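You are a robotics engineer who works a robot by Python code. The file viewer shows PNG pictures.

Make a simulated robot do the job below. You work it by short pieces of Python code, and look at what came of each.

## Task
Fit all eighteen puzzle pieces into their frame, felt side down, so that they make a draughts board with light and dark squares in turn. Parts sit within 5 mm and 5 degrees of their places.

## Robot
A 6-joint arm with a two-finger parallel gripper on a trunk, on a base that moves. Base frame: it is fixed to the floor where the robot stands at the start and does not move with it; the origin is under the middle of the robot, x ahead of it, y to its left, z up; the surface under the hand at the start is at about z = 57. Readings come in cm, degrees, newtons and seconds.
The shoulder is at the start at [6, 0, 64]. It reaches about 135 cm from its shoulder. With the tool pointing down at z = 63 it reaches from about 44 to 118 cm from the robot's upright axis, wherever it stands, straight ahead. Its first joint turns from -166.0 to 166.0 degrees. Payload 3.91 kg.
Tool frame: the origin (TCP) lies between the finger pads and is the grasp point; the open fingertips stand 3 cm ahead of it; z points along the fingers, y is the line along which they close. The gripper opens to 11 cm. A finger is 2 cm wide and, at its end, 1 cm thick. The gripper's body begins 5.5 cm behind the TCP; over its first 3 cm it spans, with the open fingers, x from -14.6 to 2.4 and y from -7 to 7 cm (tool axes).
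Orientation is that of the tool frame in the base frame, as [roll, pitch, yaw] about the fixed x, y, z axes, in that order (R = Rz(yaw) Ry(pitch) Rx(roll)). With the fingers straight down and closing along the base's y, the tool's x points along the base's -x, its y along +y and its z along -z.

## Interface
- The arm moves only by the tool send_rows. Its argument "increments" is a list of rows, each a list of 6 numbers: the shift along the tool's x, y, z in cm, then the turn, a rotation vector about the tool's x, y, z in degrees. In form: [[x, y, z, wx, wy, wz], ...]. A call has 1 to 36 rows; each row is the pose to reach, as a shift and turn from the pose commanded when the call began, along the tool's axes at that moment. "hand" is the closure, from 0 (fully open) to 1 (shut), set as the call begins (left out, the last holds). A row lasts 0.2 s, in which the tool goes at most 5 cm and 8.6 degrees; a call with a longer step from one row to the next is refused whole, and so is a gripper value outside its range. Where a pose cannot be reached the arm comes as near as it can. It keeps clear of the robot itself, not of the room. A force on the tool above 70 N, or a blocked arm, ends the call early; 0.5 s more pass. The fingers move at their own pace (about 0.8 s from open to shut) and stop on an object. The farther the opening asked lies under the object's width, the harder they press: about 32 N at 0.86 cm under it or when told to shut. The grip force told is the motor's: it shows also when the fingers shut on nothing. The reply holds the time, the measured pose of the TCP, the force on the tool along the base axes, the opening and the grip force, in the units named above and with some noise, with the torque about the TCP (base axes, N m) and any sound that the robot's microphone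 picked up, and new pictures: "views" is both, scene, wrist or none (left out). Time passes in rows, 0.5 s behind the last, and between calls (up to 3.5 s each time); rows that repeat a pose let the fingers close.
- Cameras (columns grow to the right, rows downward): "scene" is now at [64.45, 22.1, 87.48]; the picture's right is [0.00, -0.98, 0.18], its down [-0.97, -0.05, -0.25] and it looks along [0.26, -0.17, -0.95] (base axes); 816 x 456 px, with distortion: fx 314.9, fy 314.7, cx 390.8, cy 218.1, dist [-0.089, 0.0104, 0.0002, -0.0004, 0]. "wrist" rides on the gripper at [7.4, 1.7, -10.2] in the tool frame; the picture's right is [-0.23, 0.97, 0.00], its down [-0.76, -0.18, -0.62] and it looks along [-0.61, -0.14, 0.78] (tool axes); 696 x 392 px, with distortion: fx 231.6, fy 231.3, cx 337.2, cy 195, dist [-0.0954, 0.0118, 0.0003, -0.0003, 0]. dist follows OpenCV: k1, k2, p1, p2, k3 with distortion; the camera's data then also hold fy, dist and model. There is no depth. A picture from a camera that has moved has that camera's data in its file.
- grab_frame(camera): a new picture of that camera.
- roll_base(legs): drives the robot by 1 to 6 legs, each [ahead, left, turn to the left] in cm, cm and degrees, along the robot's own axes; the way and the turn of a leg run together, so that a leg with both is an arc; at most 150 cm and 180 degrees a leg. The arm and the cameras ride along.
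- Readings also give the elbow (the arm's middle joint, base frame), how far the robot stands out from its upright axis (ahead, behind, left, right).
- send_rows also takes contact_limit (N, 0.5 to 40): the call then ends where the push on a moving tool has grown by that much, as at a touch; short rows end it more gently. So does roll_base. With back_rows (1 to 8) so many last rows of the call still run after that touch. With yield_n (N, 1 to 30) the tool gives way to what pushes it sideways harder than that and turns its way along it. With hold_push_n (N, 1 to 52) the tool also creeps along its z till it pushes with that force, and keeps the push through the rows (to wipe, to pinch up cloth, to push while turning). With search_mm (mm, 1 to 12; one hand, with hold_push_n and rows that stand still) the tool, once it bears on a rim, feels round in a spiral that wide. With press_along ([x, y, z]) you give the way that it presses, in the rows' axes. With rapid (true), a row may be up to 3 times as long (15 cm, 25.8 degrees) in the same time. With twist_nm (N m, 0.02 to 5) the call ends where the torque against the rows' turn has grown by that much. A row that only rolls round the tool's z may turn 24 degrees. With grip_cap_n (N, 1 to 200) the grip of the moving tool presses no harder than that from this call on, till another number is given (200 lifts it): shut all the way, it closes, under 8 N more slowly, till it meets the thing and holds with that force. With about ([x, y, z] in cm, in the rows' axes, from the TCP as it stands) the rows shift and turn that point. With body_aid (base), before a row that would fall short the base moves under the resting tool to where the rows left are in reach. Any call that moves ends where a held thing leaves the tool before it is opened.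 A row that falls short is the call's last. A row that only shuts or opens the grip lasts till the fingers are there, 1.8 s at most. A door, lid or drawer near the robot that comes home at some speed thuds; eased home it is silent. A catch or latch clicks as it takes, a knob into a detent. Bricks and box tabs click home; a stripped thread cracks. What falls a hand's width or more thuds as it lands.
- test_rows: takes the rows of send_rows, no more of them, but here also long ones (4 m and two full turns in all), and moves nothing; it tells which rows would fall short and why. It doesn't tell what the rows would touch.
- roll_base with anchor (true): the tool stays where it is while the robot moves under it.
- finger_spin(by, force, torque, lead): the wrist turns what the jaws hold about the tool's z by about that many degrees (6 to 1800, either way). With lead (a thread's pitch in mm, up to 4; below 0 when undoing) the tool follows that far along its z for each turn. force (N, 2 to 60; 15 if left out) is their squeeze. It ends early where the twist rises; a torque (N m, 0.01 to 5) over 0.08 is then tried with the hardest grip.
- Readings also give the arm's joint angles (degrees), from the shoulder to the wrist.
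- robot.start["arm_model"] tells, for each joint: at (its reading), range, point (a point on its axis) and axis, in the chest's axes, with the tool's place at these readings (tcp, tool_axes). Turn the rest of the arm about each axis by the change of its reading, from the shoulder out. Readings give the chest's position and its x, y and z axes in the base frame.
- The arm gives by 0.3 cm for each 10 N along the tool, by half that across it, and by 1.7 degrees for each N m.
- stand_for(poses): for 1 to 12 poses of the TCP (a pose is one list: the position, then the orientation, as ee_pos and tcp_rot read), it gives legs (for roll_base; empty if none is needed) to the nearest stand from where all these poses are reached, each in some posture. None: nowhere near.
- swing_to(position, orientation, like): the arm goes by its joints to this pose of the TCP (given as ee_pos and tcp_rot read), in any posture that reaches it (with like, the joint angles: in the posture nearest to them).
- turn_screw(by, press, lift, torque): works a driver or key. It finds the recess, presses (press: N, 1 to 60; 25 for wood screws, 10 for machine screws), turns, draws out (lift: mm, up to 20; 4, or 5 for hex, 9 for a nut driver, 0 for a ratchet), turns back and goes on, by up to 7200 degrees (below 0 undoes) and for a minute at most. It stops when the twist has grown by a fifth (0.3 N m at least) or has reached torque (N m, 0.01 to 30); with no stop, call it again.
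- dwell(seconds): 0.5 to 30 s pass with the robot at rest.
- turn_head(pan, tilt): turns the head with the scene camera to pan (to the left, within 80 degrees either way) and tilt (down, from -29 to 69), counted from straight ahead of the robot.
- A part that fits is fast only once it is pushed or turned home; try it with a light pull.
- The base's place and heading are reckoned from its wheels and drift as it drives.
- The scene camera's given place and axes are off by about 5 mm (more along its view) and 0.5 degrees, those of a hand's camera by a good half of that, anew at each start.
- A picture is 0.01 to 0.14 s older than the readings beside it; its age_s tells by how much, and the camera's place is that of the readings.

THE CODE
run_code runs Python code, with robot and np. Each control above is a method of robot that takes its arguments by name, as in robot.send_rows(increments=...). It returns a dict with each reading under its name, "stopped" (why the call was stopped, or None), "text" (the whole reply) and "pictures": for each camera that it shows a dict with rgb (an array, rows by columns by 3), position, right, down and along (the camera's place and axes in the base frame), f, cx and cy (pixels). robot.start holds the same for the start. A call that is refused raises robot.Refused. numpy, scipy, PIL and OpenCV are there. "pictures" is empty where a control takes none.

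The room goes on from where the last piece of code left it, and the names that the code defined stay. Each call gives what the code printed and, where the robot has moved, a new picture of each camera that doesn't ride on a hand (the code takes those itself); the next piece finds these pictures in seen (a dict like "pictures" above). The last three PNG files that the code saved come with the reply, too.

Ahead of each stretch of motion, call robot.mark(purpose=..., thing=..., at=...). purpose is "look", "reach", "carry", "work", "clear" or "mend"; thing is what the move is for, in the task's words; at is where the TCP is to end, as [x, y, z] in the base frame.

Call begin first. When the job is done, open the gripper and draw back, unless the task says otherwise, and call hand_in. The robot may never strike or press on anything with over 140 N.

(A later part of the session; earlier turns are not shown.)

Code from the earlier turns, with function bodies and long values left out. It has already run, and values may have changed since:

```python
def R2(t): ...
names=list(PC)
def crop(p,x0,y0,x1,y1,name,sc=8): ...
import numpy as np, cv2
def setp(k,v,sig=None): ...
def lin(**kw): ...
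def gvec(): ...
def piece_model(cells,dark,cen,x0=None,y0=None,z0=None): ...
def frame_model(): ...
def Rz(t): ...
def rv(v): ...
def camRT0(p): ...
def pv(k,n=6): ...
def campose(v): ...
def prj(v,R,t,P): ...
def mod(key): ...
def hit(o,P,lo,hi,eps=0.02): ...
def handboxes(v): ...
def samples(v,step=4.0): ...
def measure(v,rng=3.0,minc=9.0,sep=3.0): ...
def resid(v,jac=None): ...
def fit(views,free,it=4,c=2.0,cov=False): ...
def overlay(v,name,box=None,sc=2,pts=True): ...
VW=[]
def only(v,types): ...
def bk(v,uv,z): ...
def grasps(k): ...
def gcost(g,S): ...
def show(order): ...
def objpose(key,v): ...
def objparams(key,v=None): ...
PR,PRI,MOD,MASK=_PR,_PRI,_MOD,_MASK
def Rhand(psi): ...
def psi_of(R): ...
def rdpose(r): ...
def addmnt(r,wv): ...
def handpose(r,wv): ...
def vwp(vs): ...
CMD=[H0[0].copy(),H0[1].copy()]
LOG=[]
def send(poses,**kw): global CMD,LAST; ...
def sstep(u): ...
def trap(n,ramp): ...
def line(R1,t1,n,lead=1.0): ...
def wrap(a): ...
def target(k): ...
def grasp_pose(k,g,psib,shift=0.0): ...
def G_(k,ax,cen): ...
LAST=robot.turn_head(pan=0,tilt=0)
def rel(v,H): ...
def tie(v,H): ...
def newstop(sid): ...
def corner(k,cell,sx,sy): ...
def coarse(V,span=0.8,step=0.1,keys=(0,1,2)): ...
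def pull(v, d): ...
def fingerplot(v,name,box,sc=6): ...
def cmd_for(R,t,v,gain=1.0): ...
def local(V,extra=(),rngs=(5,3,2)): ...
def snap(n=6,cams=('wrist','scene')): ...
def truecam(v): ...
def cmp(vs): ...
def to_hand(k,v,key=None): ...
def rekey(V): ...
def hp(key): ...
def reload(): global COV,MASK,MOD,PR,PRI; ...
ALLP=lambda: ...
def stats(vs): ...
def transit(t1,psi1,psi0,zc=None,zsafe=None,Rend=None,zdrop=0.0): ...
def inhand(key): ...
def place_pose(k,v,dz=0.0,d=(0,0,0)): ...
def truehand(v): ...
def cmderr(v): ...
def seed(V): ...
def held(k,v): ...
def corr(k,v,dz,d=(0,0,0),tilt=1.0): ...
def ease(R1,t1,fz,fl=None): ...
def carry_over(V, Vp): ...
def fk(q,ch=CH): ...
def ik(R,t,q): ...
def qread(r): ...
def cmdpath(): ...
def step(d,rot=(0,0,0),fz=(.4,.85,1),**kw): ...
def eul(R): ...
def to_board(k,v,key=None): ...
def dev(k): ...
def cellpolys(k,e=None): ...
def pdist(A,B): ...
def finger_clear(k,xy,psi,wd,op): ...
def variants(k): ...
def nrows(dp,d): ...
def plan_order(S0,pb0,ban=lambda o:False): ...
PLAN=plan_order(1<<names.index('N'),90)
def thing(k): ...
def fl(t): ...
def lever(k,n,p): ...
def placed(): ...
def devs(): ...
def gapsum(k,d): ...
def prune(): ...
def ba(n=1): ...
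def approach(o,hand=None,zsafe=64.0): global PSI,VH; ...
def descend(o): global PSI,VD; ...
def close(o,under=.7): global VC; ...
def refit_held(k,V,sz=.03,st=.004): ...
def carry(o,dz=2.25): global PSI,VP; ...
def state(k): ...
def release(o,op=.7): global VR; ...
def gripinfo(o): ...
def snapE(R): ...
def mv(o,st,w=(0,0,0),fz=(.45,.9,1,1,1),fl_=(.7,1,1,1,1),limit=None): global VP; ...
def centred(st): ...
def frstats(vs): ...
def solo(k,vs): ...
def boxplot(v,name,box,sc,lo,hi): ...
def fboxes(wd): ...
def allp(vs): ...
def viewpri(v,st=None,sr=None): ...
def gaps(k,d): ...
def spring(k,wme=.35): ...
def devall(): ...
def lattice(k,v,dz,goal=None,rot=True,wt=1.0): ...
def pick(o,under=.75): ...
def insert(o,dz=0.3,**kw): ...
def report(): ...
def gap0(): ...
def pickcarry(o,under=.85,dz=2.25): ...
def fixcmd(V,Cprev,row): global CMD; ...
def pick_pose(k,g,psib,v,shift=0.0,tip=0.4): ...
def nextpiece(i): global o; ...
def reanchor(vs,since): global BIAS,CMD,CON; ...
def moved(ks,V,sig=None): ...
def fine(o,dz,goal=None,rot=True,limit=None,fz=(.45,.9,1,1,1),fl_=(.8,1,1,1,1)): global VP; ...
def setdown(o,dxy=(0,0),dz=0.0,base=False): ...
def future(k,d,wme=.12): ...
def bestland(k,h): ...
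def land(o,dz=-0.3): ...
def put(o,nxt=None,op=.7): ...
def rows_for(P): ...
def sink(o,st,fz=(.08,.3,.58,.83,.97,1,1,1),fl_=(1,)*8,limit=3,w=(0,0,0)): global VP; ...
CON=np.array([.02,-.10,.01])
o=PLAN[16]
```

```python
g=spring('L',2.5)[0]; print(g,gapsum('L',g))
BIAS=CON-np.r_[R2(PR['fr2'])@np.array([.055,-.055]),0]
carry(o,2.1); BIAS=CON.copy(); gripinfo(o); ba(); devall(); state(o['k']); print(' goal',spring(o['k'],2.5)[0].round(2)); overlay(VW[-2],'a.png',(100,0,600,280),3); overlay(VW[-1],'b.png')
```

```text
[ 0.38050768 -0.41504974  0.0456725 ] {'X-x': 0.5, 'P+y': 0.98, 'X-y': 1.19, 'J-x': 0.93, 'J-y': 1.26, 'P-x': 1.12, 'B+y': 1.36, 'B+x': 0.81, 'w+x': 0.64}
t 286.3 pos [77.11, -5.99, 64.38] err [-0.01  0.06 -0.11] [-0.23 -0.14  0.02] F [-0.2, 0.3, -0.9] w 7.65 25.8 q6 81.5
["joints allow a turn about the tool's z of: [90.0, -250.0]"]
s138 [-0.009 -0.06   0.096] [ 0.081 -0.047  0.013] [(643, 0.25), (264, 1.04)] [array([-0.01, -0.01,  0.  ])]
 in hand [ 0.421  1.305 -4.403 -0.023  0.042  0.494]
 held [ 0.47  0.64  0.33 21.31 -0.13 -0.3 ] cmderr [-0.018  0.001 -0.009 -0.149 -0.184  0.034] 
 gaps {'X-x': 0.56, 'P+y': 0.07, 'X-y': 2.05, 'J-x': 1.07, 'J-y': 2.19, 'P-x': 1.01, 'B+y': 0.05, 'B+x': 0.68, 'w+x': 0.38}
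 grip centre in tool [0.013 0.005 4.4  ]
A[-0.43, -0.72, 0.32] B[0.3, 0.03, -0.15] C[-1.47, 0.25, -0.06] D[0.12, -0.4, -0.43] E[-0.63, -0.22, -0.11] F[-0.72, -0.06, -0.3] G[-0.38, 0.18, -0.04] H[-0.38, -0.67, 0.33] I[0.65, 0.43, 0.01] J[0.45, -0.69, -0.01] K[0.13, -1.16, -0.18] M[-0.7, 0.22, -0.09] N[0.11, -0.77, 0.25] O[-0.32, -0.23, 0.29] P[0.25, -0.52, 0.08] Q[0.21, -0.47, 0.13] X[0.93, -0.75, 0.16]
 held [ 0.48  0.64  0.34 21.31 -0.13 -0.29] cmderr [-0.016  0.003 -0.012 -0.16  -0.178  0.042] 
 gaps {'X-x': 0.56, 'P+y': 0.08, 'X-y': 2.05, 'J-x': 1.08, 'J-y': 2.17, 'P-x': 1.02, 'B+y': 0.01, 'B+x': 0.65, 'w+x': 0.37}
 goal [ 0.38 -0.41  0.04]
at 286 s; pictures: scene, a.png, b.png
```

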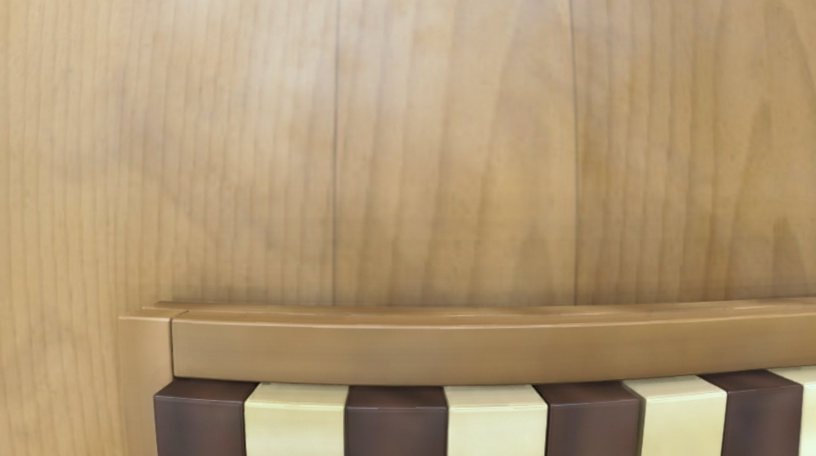

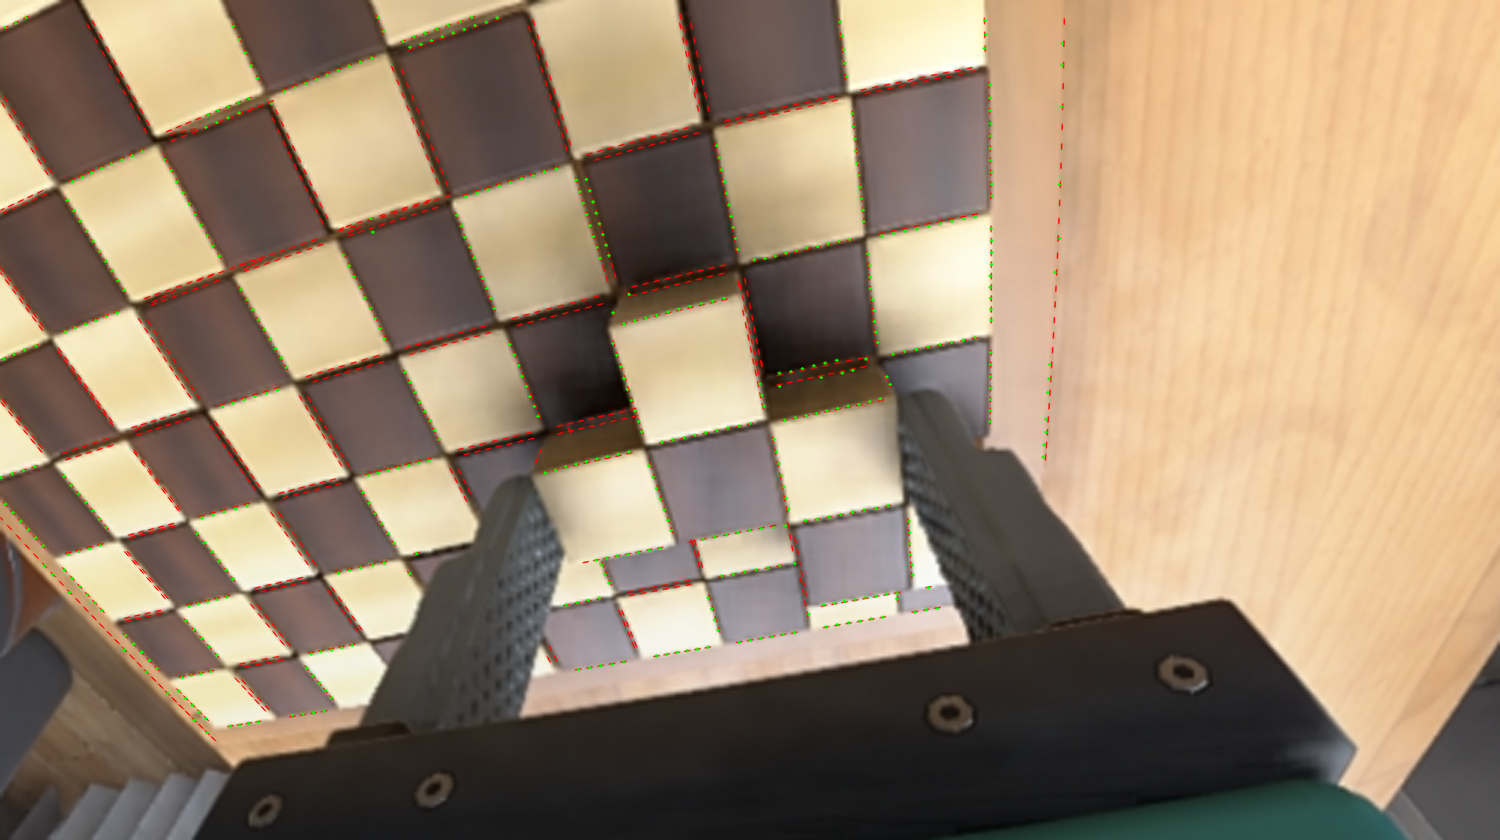

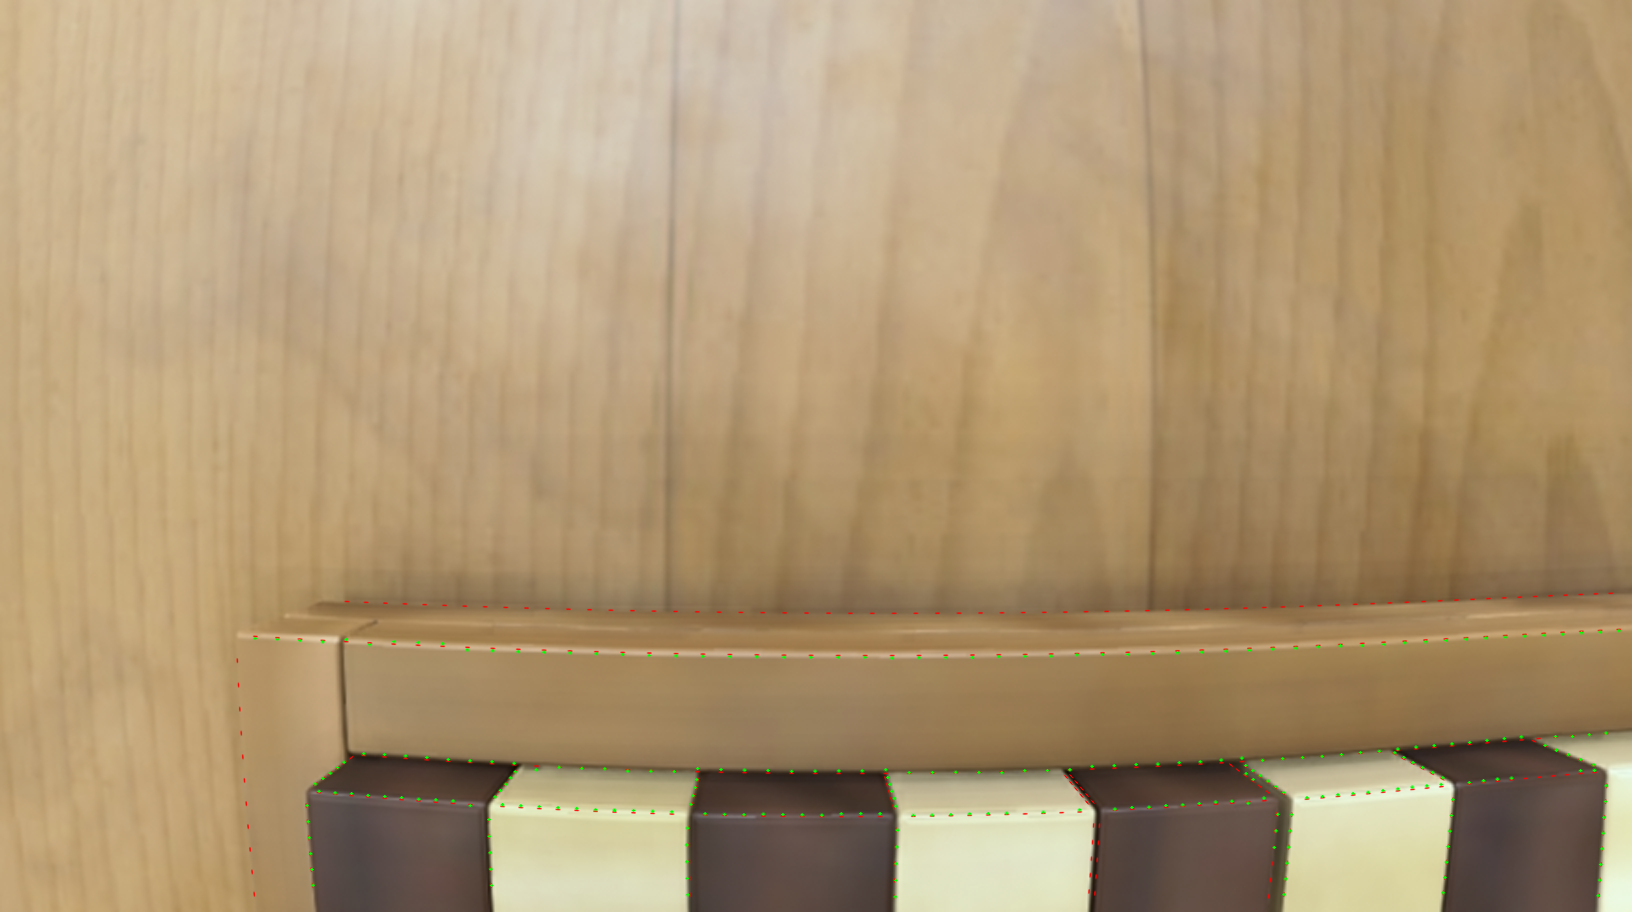

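```python
for yw in(-.16,0.05,.34):
    b=max(((min(v for k_,v in gapsum('L',(x,y,yw)).items() if k_!='w+x' and k_.endswith('x')),x,y) for x in np.arange(0,1.1,.05) for y in(-.5,)))
    print(yw,b,gapsum('L',(b[1],b[2],yw)))
print(np.array([cmderr(v) for v in VW[-16::2]]).round(2))
```

```text
-0.16 (0.64, np.float64(0.55), -0.5) {'X-x': 0.64, 'P+y': 0.89, 'X-y': 1.22, 'J-x': 1.0, 'J-y': 1.06, 'P-x': 1.36, 'B+y': 1.58, 'B+x': 0.64, 'w+x': 0.53}
0.05 (0.62, np.float64(0.55), -0.5) {'X-x': 0.66, 'P+y': 1.07, 'X-y': 1.12, 'J-x': 1.1, 'J-y': 1.16, 'P-x': 1.29, 'B+y': 1.41, 'B+x': 0.62, 'w+x': 0.47}
0.34 (0.58, np.float64(0.55), -0.5) {'X-x': 0.63, 'P+y': 1.22, 'X-y': 0.91, 'J-x': 1.15, 'J-y': 1.03, 'P-x': 1.09, 'B+y': 1.15, 'B+x': 0.58, 'w+x': 0.3}
[[-0.02 -0.12  0.01 -0.05 -0.01 -0.01]
 [ 0.04 -0.08 -0.03 -0.04  0.04 -0.02]
 [-0.01 -0.14  0.04 -0.04  0.02 -0.01]
 [ 0.07 -0.13  0.02 -0.06  0.07 -0.01]
 [-0.   -0.2   0.03  0.02  0.22  0.13]
 [ 0.07 -0.05  0.02 -0.12 -0.04  0.11]
 [ 0.04 -0.07  0.01 -0.05  0.03  0.13]
 [-0.02  0.   -0.01 -0.16 -0.18  0.04]]
at 286 s; pictures: none, as the robot has not moved
```

```python
h=sink(o,(-0.005,-0.025,-0.26),fz=(.35,.8,1,1,1),fl_=(.8,1,1,1,1),w=(0,0,.5))
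```

```text
t 287.5 pos [77.19, -6.15, 64.12] err [ 0.08 -0.07 -0.11] [-0.04 -0.02  0.02] F [-0.4, 0.0, -0.2] w 7.65 25.5 q6 82.0
['mean force: [-0.18, -0.06, -0.7]', "joints allow a turn about the tool's z of: [90.0, -250.0]"]
s139 [-0.05   0.04   0.061] [-0.107 -0.103  0.022] [(647, 0.4), (252, 1.08)] [array([-0.01, -0.01, -0.  ])]
 held [ 0.73 -0.1  -0.16 18.37 -0.11 -0.24] cmderr [ 0.026 -0.034 -0.045 -0.147 -0.122  0.042] 
 gaps {'X-x': 0.82, 'P+y': 0.49, 'X-y': 1.62, 'J-x': 1.18, 'J-y': 1.46, 'P-x': 1.54, 'B+y': 1.18, 'B+x': 0.46, 'w+x': 0.35}
 went [ 0.037 -0.062 -0.293]
at 288 s; pictures: scene
```

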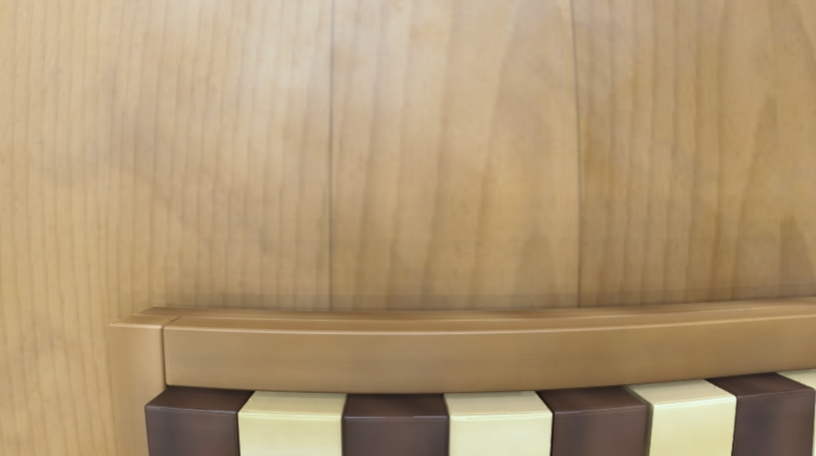

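```python
Vp=VP; Cp=tuple(CMD)
zs=[-.06,-.18,-.36,-.55,-.74,-.92,-1.05,-1.10,-1.10,-1.10]; xs=[-.015,-.015,-.015,-.05,-.07,-.07,-.07,-.07,-.07,-.07]
send([(CMD[0],CMD[1]+np.array([x,-.012,z])) for x,z in zip(xs,zs)],contact_limit=3)
V=snap()
if LAST['stopped']: seed(V)
else: carry_over(V,VP)
VP=V; local(V)
if LAST['stopped']: fixcmd(V,Cp,LOG[-1][0][-1])
h=state('L'); overlay(VP[0],'a.png',(100,0,600,280),3)
```

```text
STOPPED stopped in row 5: the force on the tool changed by as much as was asked; the commanded pose now lies on the row's line, as far along as the tool got
t 288.9 pos [77.02, -6.15, 64.09] err [-0.02 -0.06  0.96] [-0.04 -0.02  0.02] F [0.0, -0.1, 0.0] w 7.65 25.2 q6 82.0
["joints allow a turn about the tool's z of: [90.0, -250.0]", "stopped in row 5: the force on the tool changed by as much as was asked; the commanded pose now lies on the row's line, as far along as the tool got"]
s140 [0.013 0.068 0.022] [-0.09  -0.117  0.011] [(650, 0.4), (254, 1.07)] [array([-0.  , -0.01, -0.  ])]
 held [-0.31  0.27 -0.17 17.68 -0.1  -0.25] cmderr [-0.011  0.006  0.01  -0.13  -0.135  0.032] 
 gaps {'X-x': -0.23, 'P+y': 0.11, 'X-y': 1.99, 'J-x': 0.14, 'J-y': 1.82, 'P-x': 0.5, 'B+y': 0.81, 'B+x': 1.49, 'w+x': 1.39}
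at 289 s; pictures: scene, a.png
```

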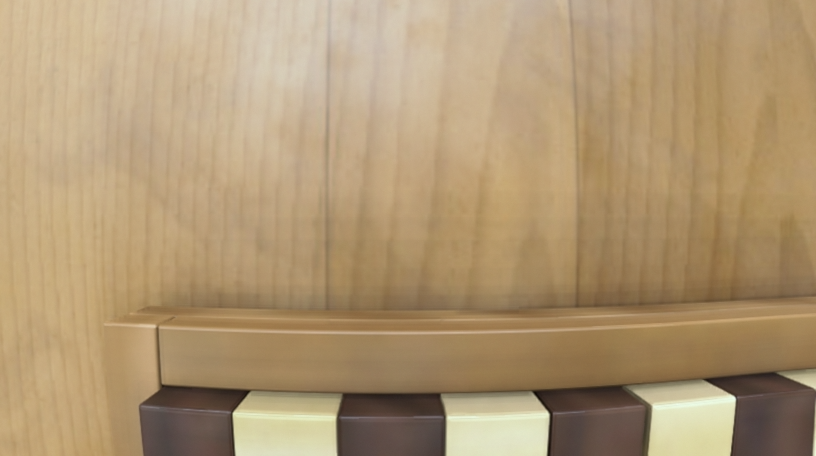

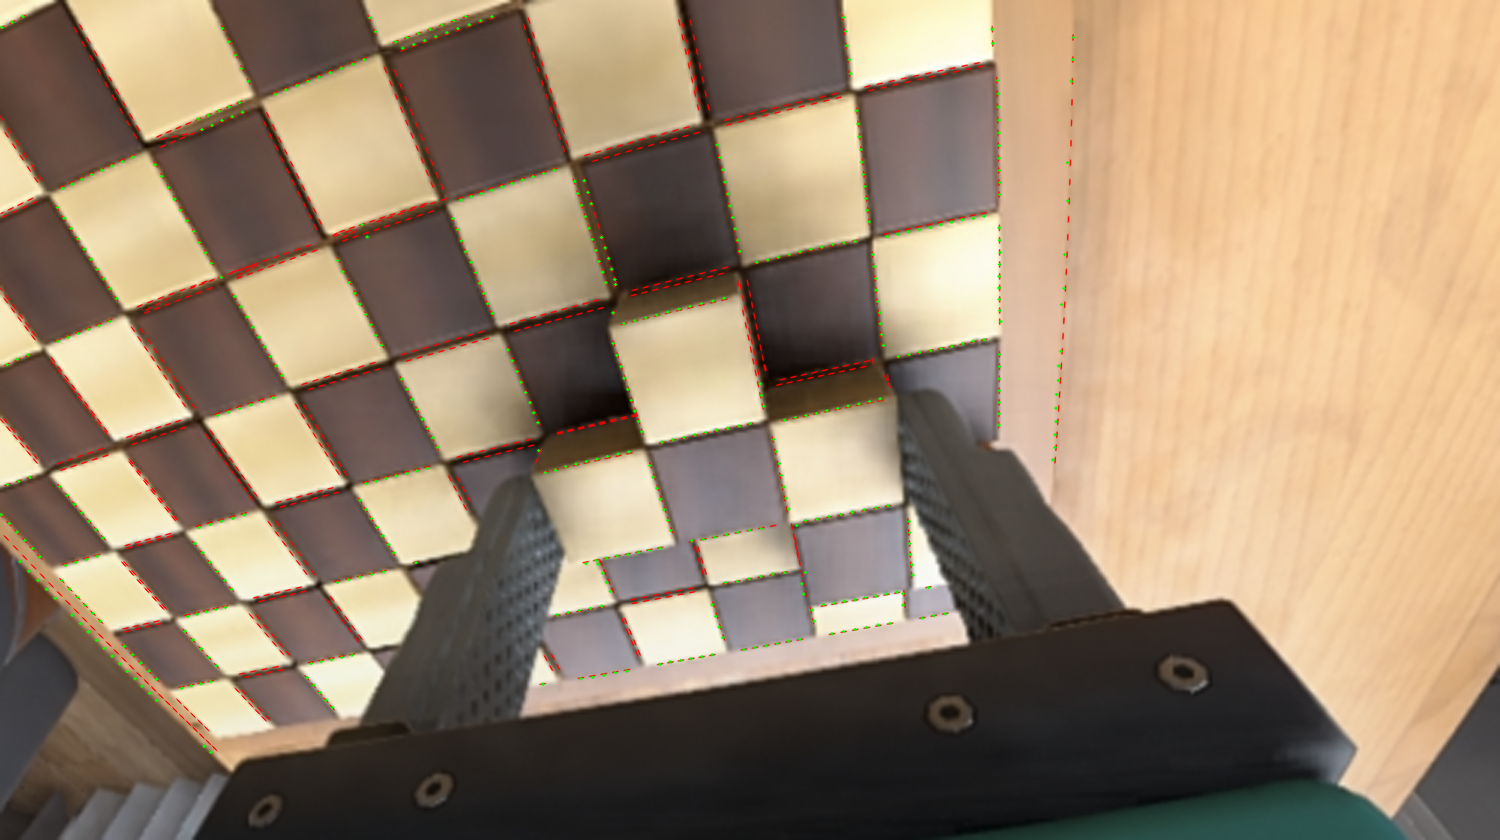

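```python
robot.mark(purpose='mend',thing=thing('L'),at=fl(CMD[1]+np.array([0.08,-0.08,-1.0])))
h=mv(o,(0.075,-0.08,0.04))
```

```text
t 290.4 pos [77.19, -6.15, 63.96] err [ 0.07  0.02 -0.18] [-0.04 -0.02  0.02] F [0.0, 0.4, -0.6] w 7.65 25.7 q6 82.0
['mean force: [-0.13, 0.11, -0.2]', "joints allow a turn about the tool's z of: [90.0, -250.0]"]
s141 [-0.006  0.076  0.123] [-0.075 -0.106  0.023] [(637, 0.44), (250, 1.06)] [array([-0.01, -0.01, -0.  ])]
 held [ 1.2   0.25 -0.16 17.38 -0.08 -0.24] cmderr [ 0.065  0.094 -0.059 -0.115 -0.124  0.043] 
 gaps {'X-x': 1.29, 'P+y': 0.14, 'X-y': 1.97, 'J-x': 1.65, 'J-y': 1.81, 'P-x': 2.01, 'B+y': 0.83, 'B+x': -0.01, 'w+x': -0.12}
 told [ 0.075 -0.08   0.04 ] (0, 0, 0) went [ 0.151  0.008 -0.029] [ 0.01  0.02 -0.01] [4.7, 22.0, 0.0, 108.8, -0.8, 48.7, 82.0]
at 290 s; pictures: scene
```

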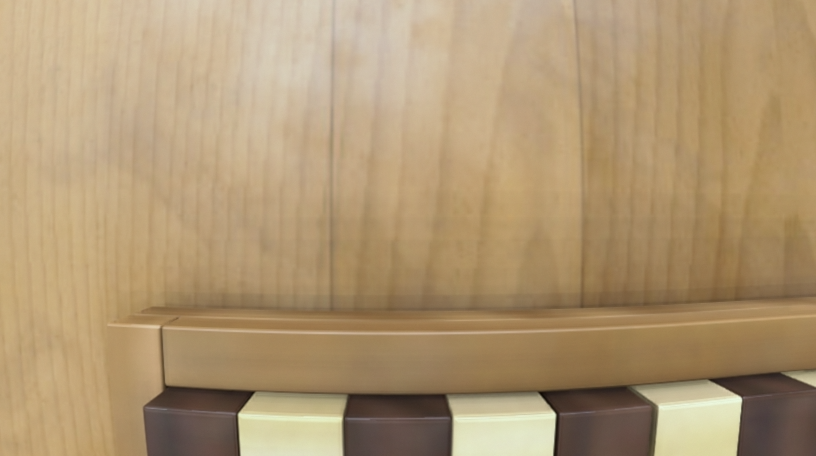

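```python
h=mv(o,(-0.05,-0.09,0.0))
```

```text
t 291.4 pos [77.13, -6.23, 64.02] err [ 0.06  0.03 -0.12] [-0.04 -0.02  0.02] F [0.1, -1.0, -1.0] w 7.65 25.8 q6 81.9
['mean force: [0.1, -0.22, -0.48]', "joints allow a turn about the tool's z of: [90.0, -250.0]"]
s142 [0.01  0.02  0.096] [-0.108 -0.094  0.012] [(664, 0.42), (246, 1.01)] [array([-0.01, -0.  , -0.  ])]
 held [ 0.65 -1.1  -0.17 17.71 -0.11 -0.23] cmderr [ 0.07   0.048 -0.026 -0.148 -0.113  0.032] 
 gaps {'X-x': 0.73, 'P+y': 1.48, 'X-y': 0.62, 'J-x': 1.1, 'J-y': 0.45, 'P-x': 1.46, 'B+y': 2.18, 'B+x': 0.53, 'w+x': 0.43}
 told [-0.05 -0.09  0.  ] (0, 0, 0) went [-0.045 -0.136  0.033] [ 0.01 -0.03  0.01] [4.8, 22.0, 0.0, 108.8, -0.8, 48.8, 81.9]
at 291 s; pictures: scene
```

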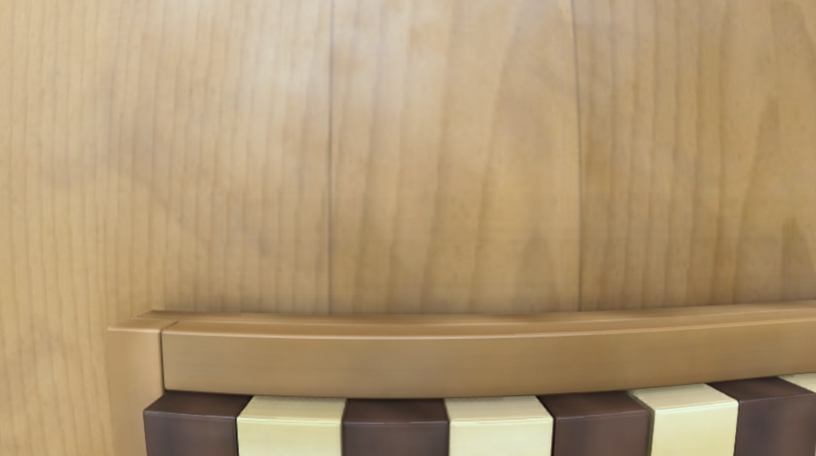

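```python
robot.mark(purpose='carry',thing=thing('L'),at=fl(CMD[1]+np.array([0,0,-1.0])))
h=sink(o,(-0.005,0.025,-0.65),fz=(.25,.6,.9,1,1,1),fl_=(1,)*6)
```

```text
t 293.0 pos [77.15, -6.26, 63.45] err [ 0.09 -0.03 -0.04] [-0.13 -0.22  0.12] F [0.5, 0.7, 0.1] w 7.65 25.3 q6 81.8
['mean force: [-0.06, 0.35, -0.31]', "joints allow a turn about the tool's z of: [90.0, -250.0]"]
s143 [-0.016  0.009 -0.022] [ 0.011  0.078 -0.012] [(608, 0.37), (224, 1.14)] [array([ 0.01,  0.  , -0.  ])]
 held [ 0.6  -1.46 -0.09 10.85 -0.08 -0.26] cmderr [ 0.069 -0.018 -0.063 -0.114 -0.147  0.111] 
 gaps {'X-x': 0.69, 'P+y': 1.91, 'X-y': 0.22, 'J-x': 1.09, 'J-y': 0.16, 'P-x': 1.38, 'B+y': 2.49, 'B+x': 0.59, 'w+x': 0.46}
 went [-0.006 -0.04  -0.687]
at 293 s; pictures: scene
```

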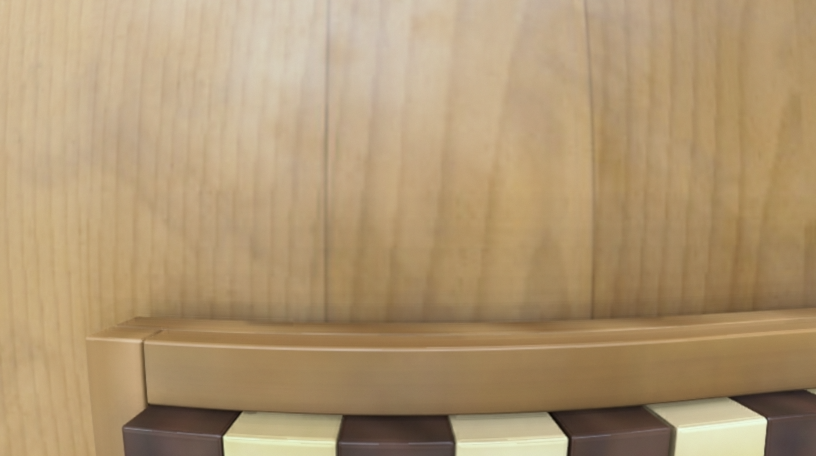

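```python
h=sink(o,(-0.085,0.085,-0.33),fz=(.1,.3,.65,.92,1,1,1),fl_=(.7,1,1,1,1,1,1))
```

```text
t 294.5 pos [77.06, -6.15, 63.28] err [ 0.08 -0.    0.12] [-0.04 -0.02  0.12] F [-0.7, 0.3, -0.4] w 7.65 25.9 q6 81.9
['mean force: [-0.33, -0.04, -0.23]', "joints allow a turn about the tool's z of: [90.0, -250.0]"]
s144 [-0.028 -0.015 -0.097] [-0.101 -0.098 -0.076] [(617, 0.34), (205, 1.34)] [array([ 0.01, -0.01,  0.01])]
 held [-0.39 -0.57 -0.16  8.38 -0.11 -0.23] cmderr [ 0.053 -0.017  0.021 -0.141 -0.116  0.044] 
 gaps {'X-x': -0.3, 'P+y': 0.96, 'X-y': 1.15, 'J-x': 0.06, 'J-y': 0.99, 'P-x': 0.42, 'B+y': 1.65, 'B+x': 1.58, 'w+x': 1.47}
 went [-0.101  0.085 -0.246]
at 295 s; pictures: scene
```

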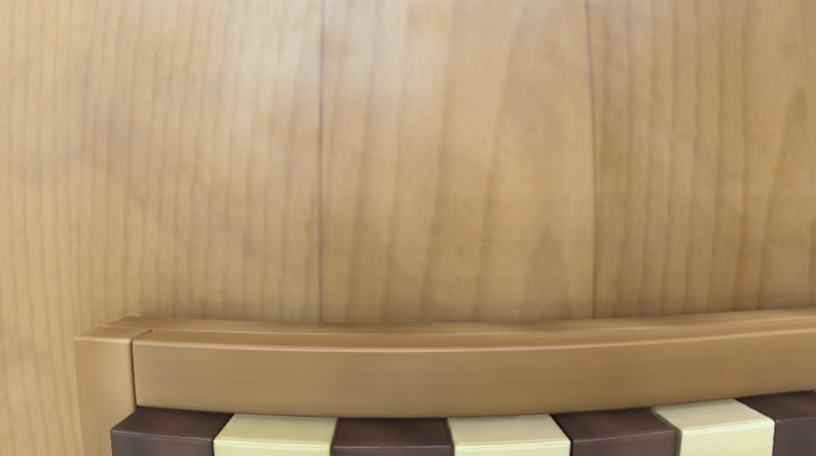

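```python
release(o,.7); moved(['X','J','P','L'],VR,.05); overlay(VR[0],'a.png',(100,0,600,280),3)
```

```text
t 295.3 pos [77.09, -6.1, 63.23] err [0.11 0.05 0.07] [-0.04 -0.02  0.12] F [0.4, -0.5, 0.6] w 8.44 0.0 q6 82.0
['mean force: [-0.14, 0.08, -0.01]', "joints allow a turn about the tool's z of: [90.0, -250.0]"]
s145 [-0.072  0.002 -0.08 ] [-0.07  -0.051 -0.068] [(568, 0.34), (207, 1.31)] [array([ 0.03, -0.01,  0.01])]
 placed [0.52 0.72 0.09] {'X-x': 0.64, 'P+y': -0.11, 'X-y': 2.32, 'J-x': 1.08, 'J-y': 2.37, 'P-x': 1.24, 'B+y': 0.15, 'B+x': 0.64, 'w+x': 0.48}
s145 [-0.075 -0.002 -0.086] [-0.055 -0.042 -0.086] [(583, 0.35), (205, 1.35)] [array([-0.01, -0.01,  0.01])]
{'X': array([ 0.26, -0.88,  0.53]), 'J': array([ 0.05, -0.79, -0.15]), 'P': array([ 0.4 , -0.22,  0.43]), 'L': array([ 0.49,  0.67, -0.05])}
at 295 s; pictures: scene, a.png
```

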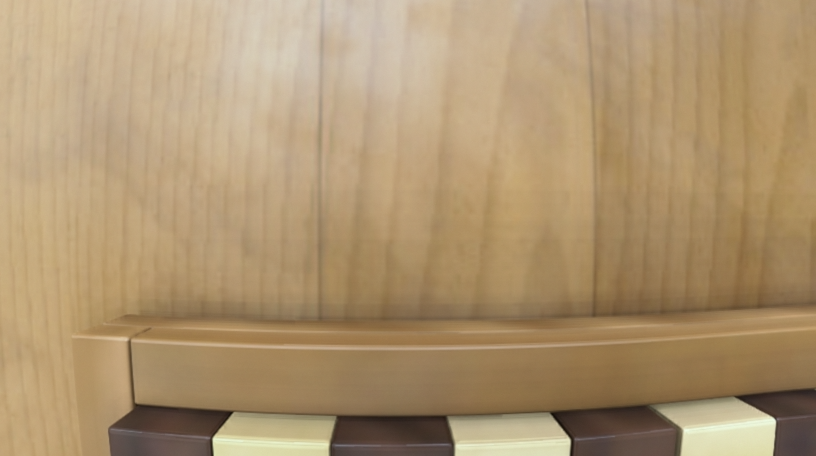

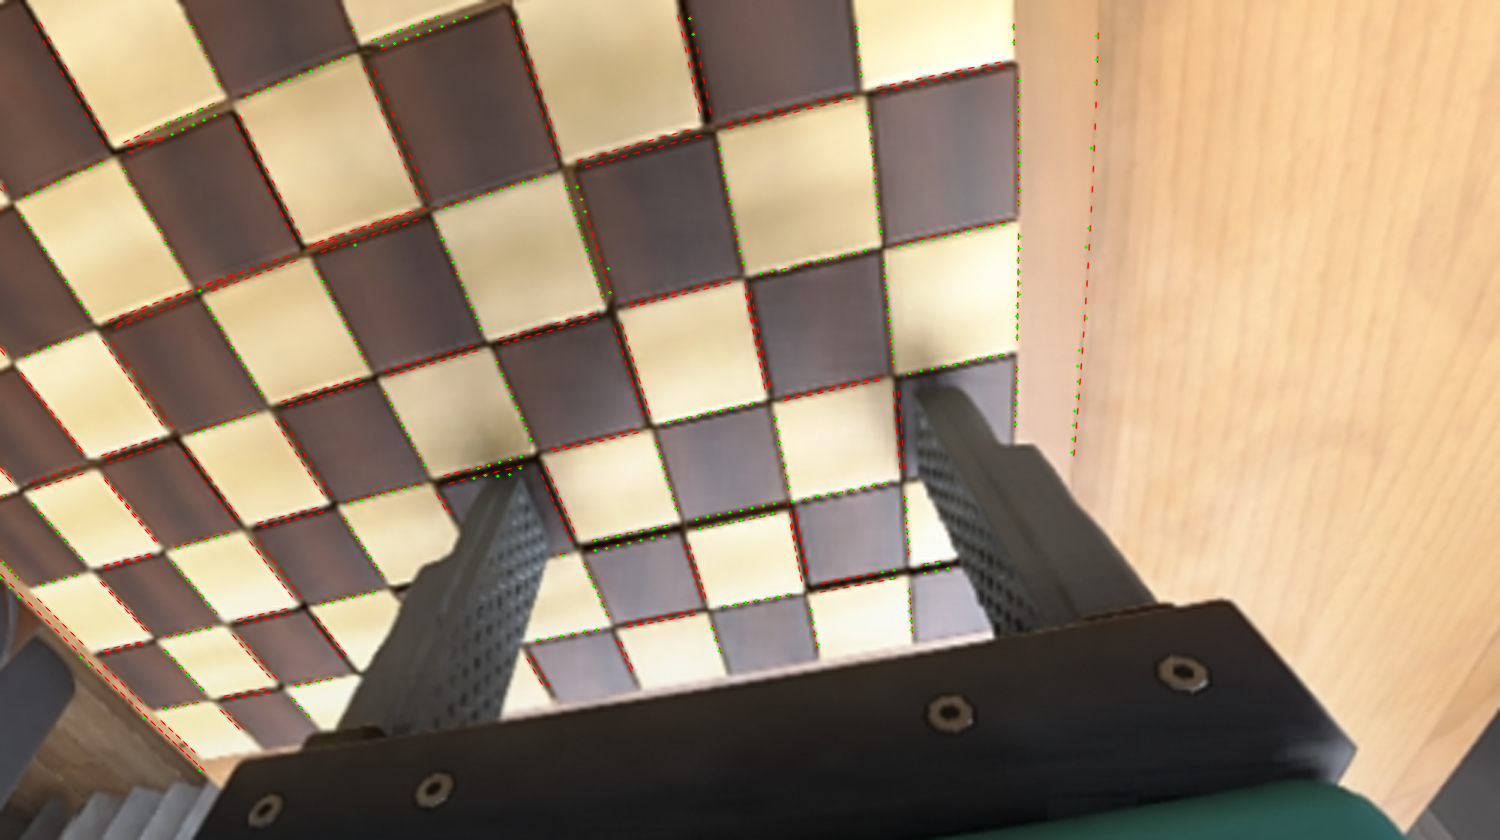

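```python
f=robot.grab_frame(camera='scene'); pc=f['pictures']['scene'] if 'pictures' in f else f
print({k:np.round(v,3) for k,v in pc.items() if k in('position','right','down','along','f','cx','cy')}, CMD[1])
cp=np.array(pc['position'],float); al=np.array(pc['along'],float); off=cp-CMD[1]; print(off)
Hc=27.0; ctr=np.array([70.15,-0.12,PR['zt']+PR['ft']+PR['h']])
tgt=ctr-al*Hc/(-al[2])-off; print(tgt)
```

```text
{'position': array([ 77.8 , -17.06,  66.89]), 'right': array([-0.998, -0.066, -0.002]), 'down': array([-0.066,  0.998, -0.01 ]), 'along': array([ 0.003, -0.01 , -1.   ]), 'f': np.float64(314.9), 'cx': np.float64(390.8), 'cy': np.float64(218.1)} [76.9791725  -6.1480573  63.16170119]
[  0.8208275  -10.9119427    3.72829881]
[69.2481644  11.05926944 82.9726883 ]
at 295 s; pictures: none, as the robot has not moved
```

```python
robot.mark(purpose='clear',thing='draughts board',at=fl(tgt))
R0,t0=CMD; u=np.array([.02,.07,.16,.29,.44,.59,.73,.85,.94,.99,1,1]); ul=np.array([0,0,.05,.16,.32,.5,.68,.83,.94,.99,1,1])
P=[(R0,np.r_[t0[:2]+(tgt-t0)[:2]*b,t0[2]+(tgt[2]-t0[2])*a]) for a,b in zip(u,ul)]
print(robot.test_rows(increments=rows_for(P))['text'])
send(P,hand=0.0)
VF=snap(); seed(VF); local(VF,rngs=(6,4,3,2))
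from PIL import Image
im=robot.grab_frame(camera='scene'); pc=im['pictures']['scene'] if 'pictures' in im else im
Image.fromarray(pc['rgb'][10:430,180:600]).resize((1260,1260),Image.LANCZOS).save('a.png'); overlay(VF[0],'b.png')
```

```text
every row is in reach
t 298.3 pos [69.33, 11.01, 82.95] err [ 0.08 -0.05 -0.02] [-0.05  0.08  0.12] F [0.4, 0.8, 0.2] w 11.01 0.1 q6 96.6
["joints allow a turn about the tool's z of: [70.0, -260.0]"]
s146 [ 0.009  0.078 -0.054] [-0.082 -0.047 -0.109] [(376, 0.23), (1004, 0.21)] [array([-0.  , -0.01, -0.01])]
at 298 s; pictures: scene, a.png, b.png
```

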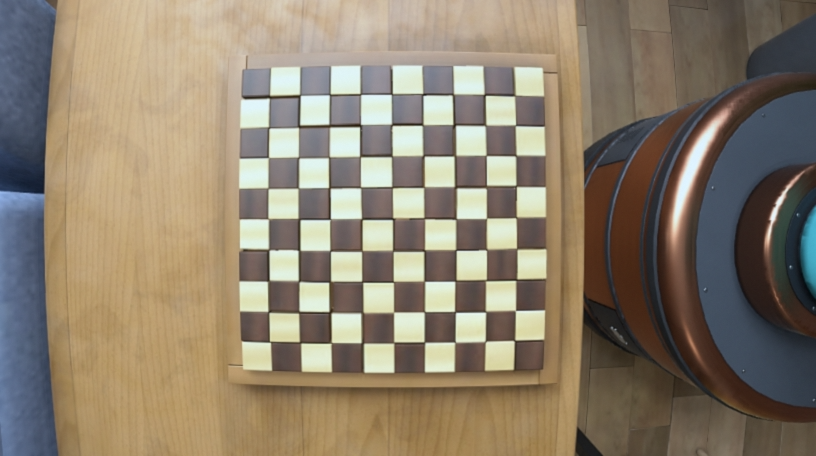

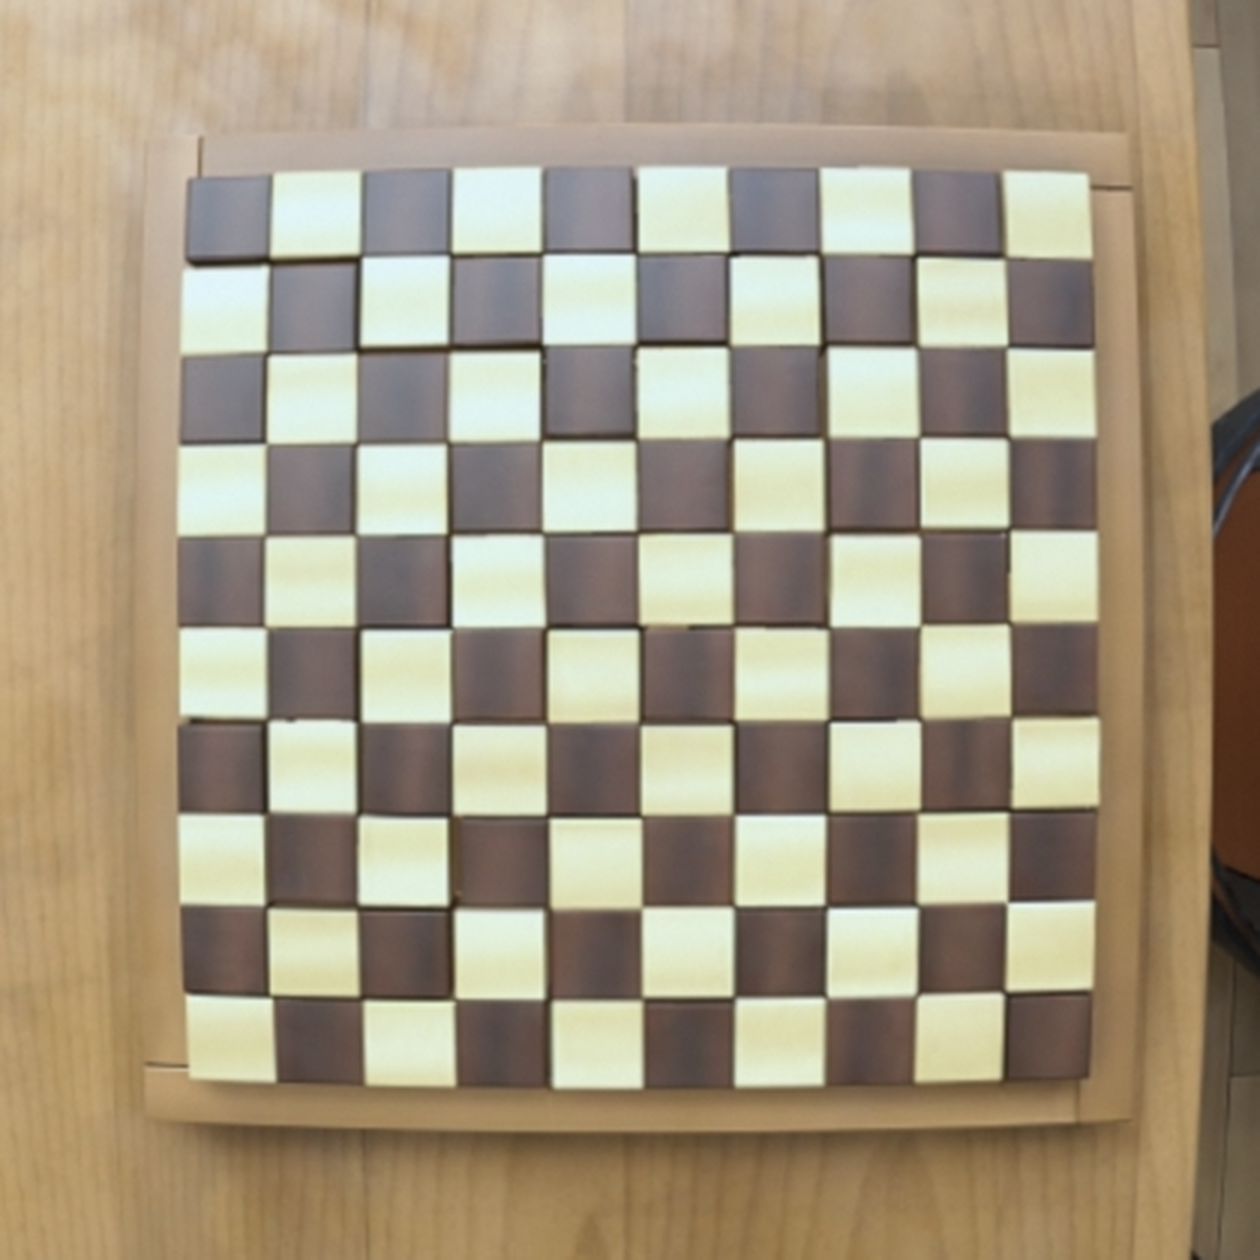

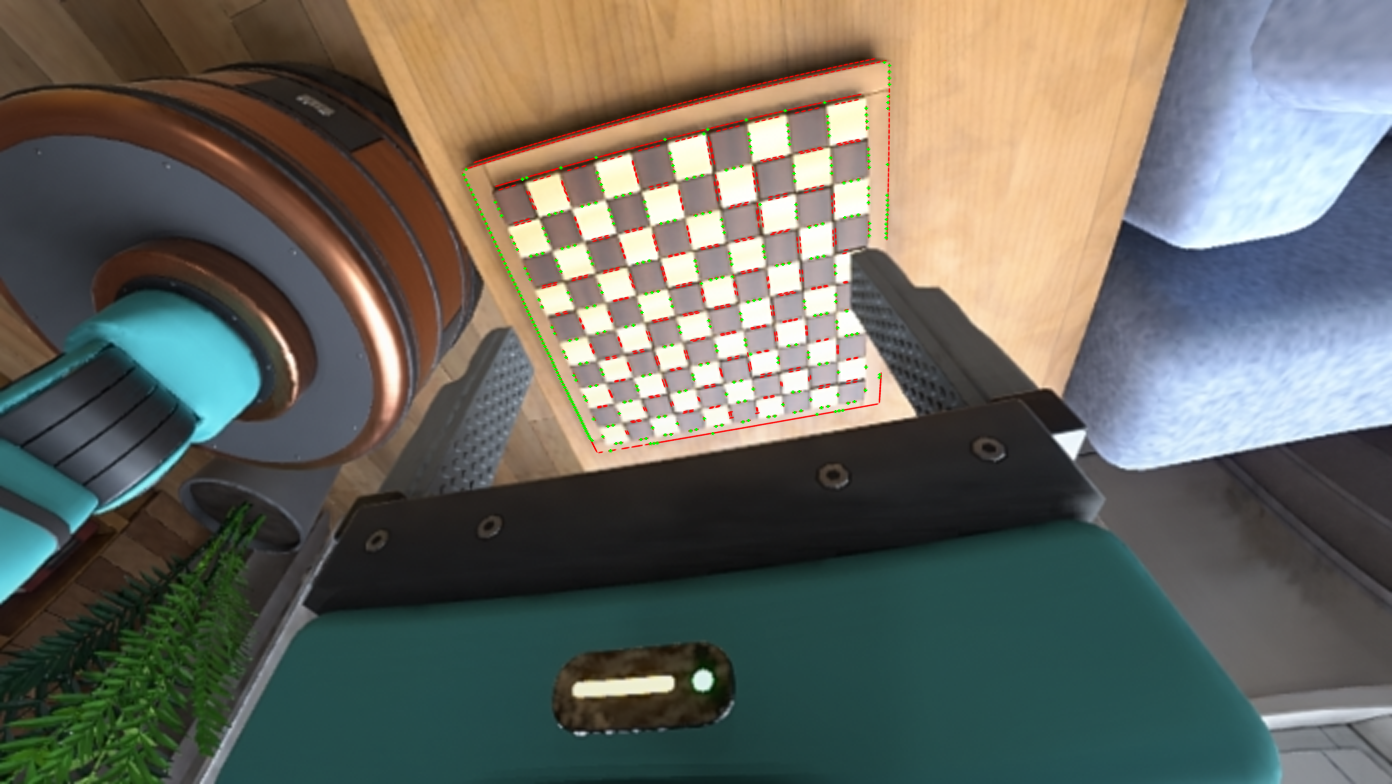

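```python
moved(list(names),VF,.3); D_=np.array([dev(k) for k in names])
print(len(names),'pieces; worst offset %.2f mm, worst turn %.2f deg'%(np.linalg.norm(D_[:,:2],axis=1).max(),np.abs(D_[:,2]).max()))
print('residuals px',[float(np.std(resid(v)).round(2)) for v in VF],[float(np.abs(resid(v)).max().round(2)) for v in VF])
overlay(VF[1],'a.png',(220,40,570,400),4)
```

```text
s146 [ 0.032  0.076 -0.054] [-0.062 -0.001 -0.097] [(378, 0.25), (1002, 0.17)] [array([ 0.01,  0.01, -0.01])]
{'A': array([-0.37, -0.62,  0.22]), 'B': array([ 0.38,  0.25, -0.14]), 'C': array([-1.37,  0.24, -0.17]), 'D': array([ 0.05, -0.25, -0.58]), 'E': array([-0.55, -0.18, -0.25]), 'F': array([-0.62, -0.03, -0.13]), 'G': array([-0.36,  0.18, -0.06]), 'H': array([-0.4 , -0.56,  0.58]), 'I': array([0.66, 0.46, 0.22]), 'J': array([ 0.17, -0.63, -0.05]), 'K': array([ 0.15, -1.03,  0.11]), 'L': array([0.48, 0.8 , 0.03]), 'M': array([-0.59,  0.23,  0.15]), 'N': array([ 0.36, -0.63,  0.26]), 'O': array([-0.17, -0.26,  0.19]), 'P': array([ 0.56, -0.18,  0.48]), 'Q': array([ 0.2 , -0.49, -0.18]), 'X': array([ 0.47, -0.54,  0.11])}
18 pieces; worst offset 1.39 mm, worst turn 0.58 deg
residuals px [0.25, 0.17] [2.09, 1.24]
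at 298 s; pictures: a.png
```

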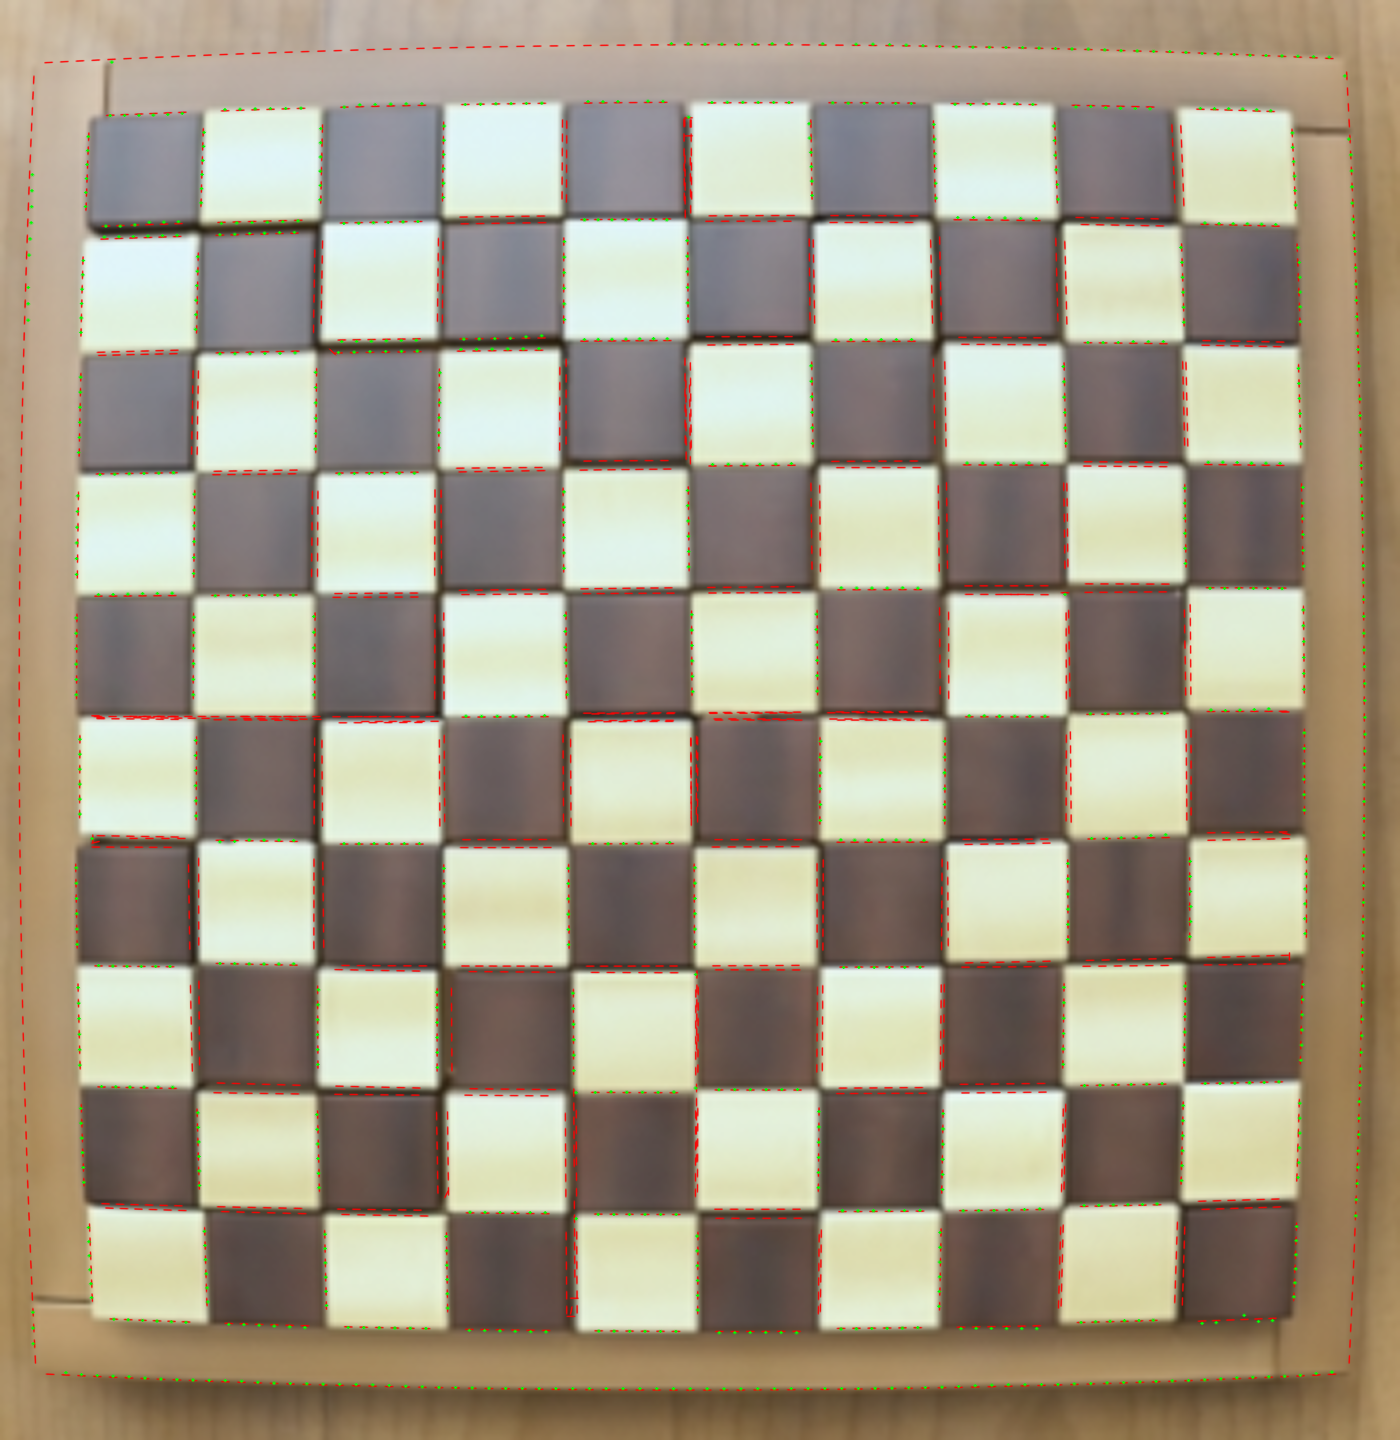

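Request:
hand_in()

```text
Handed in.
```

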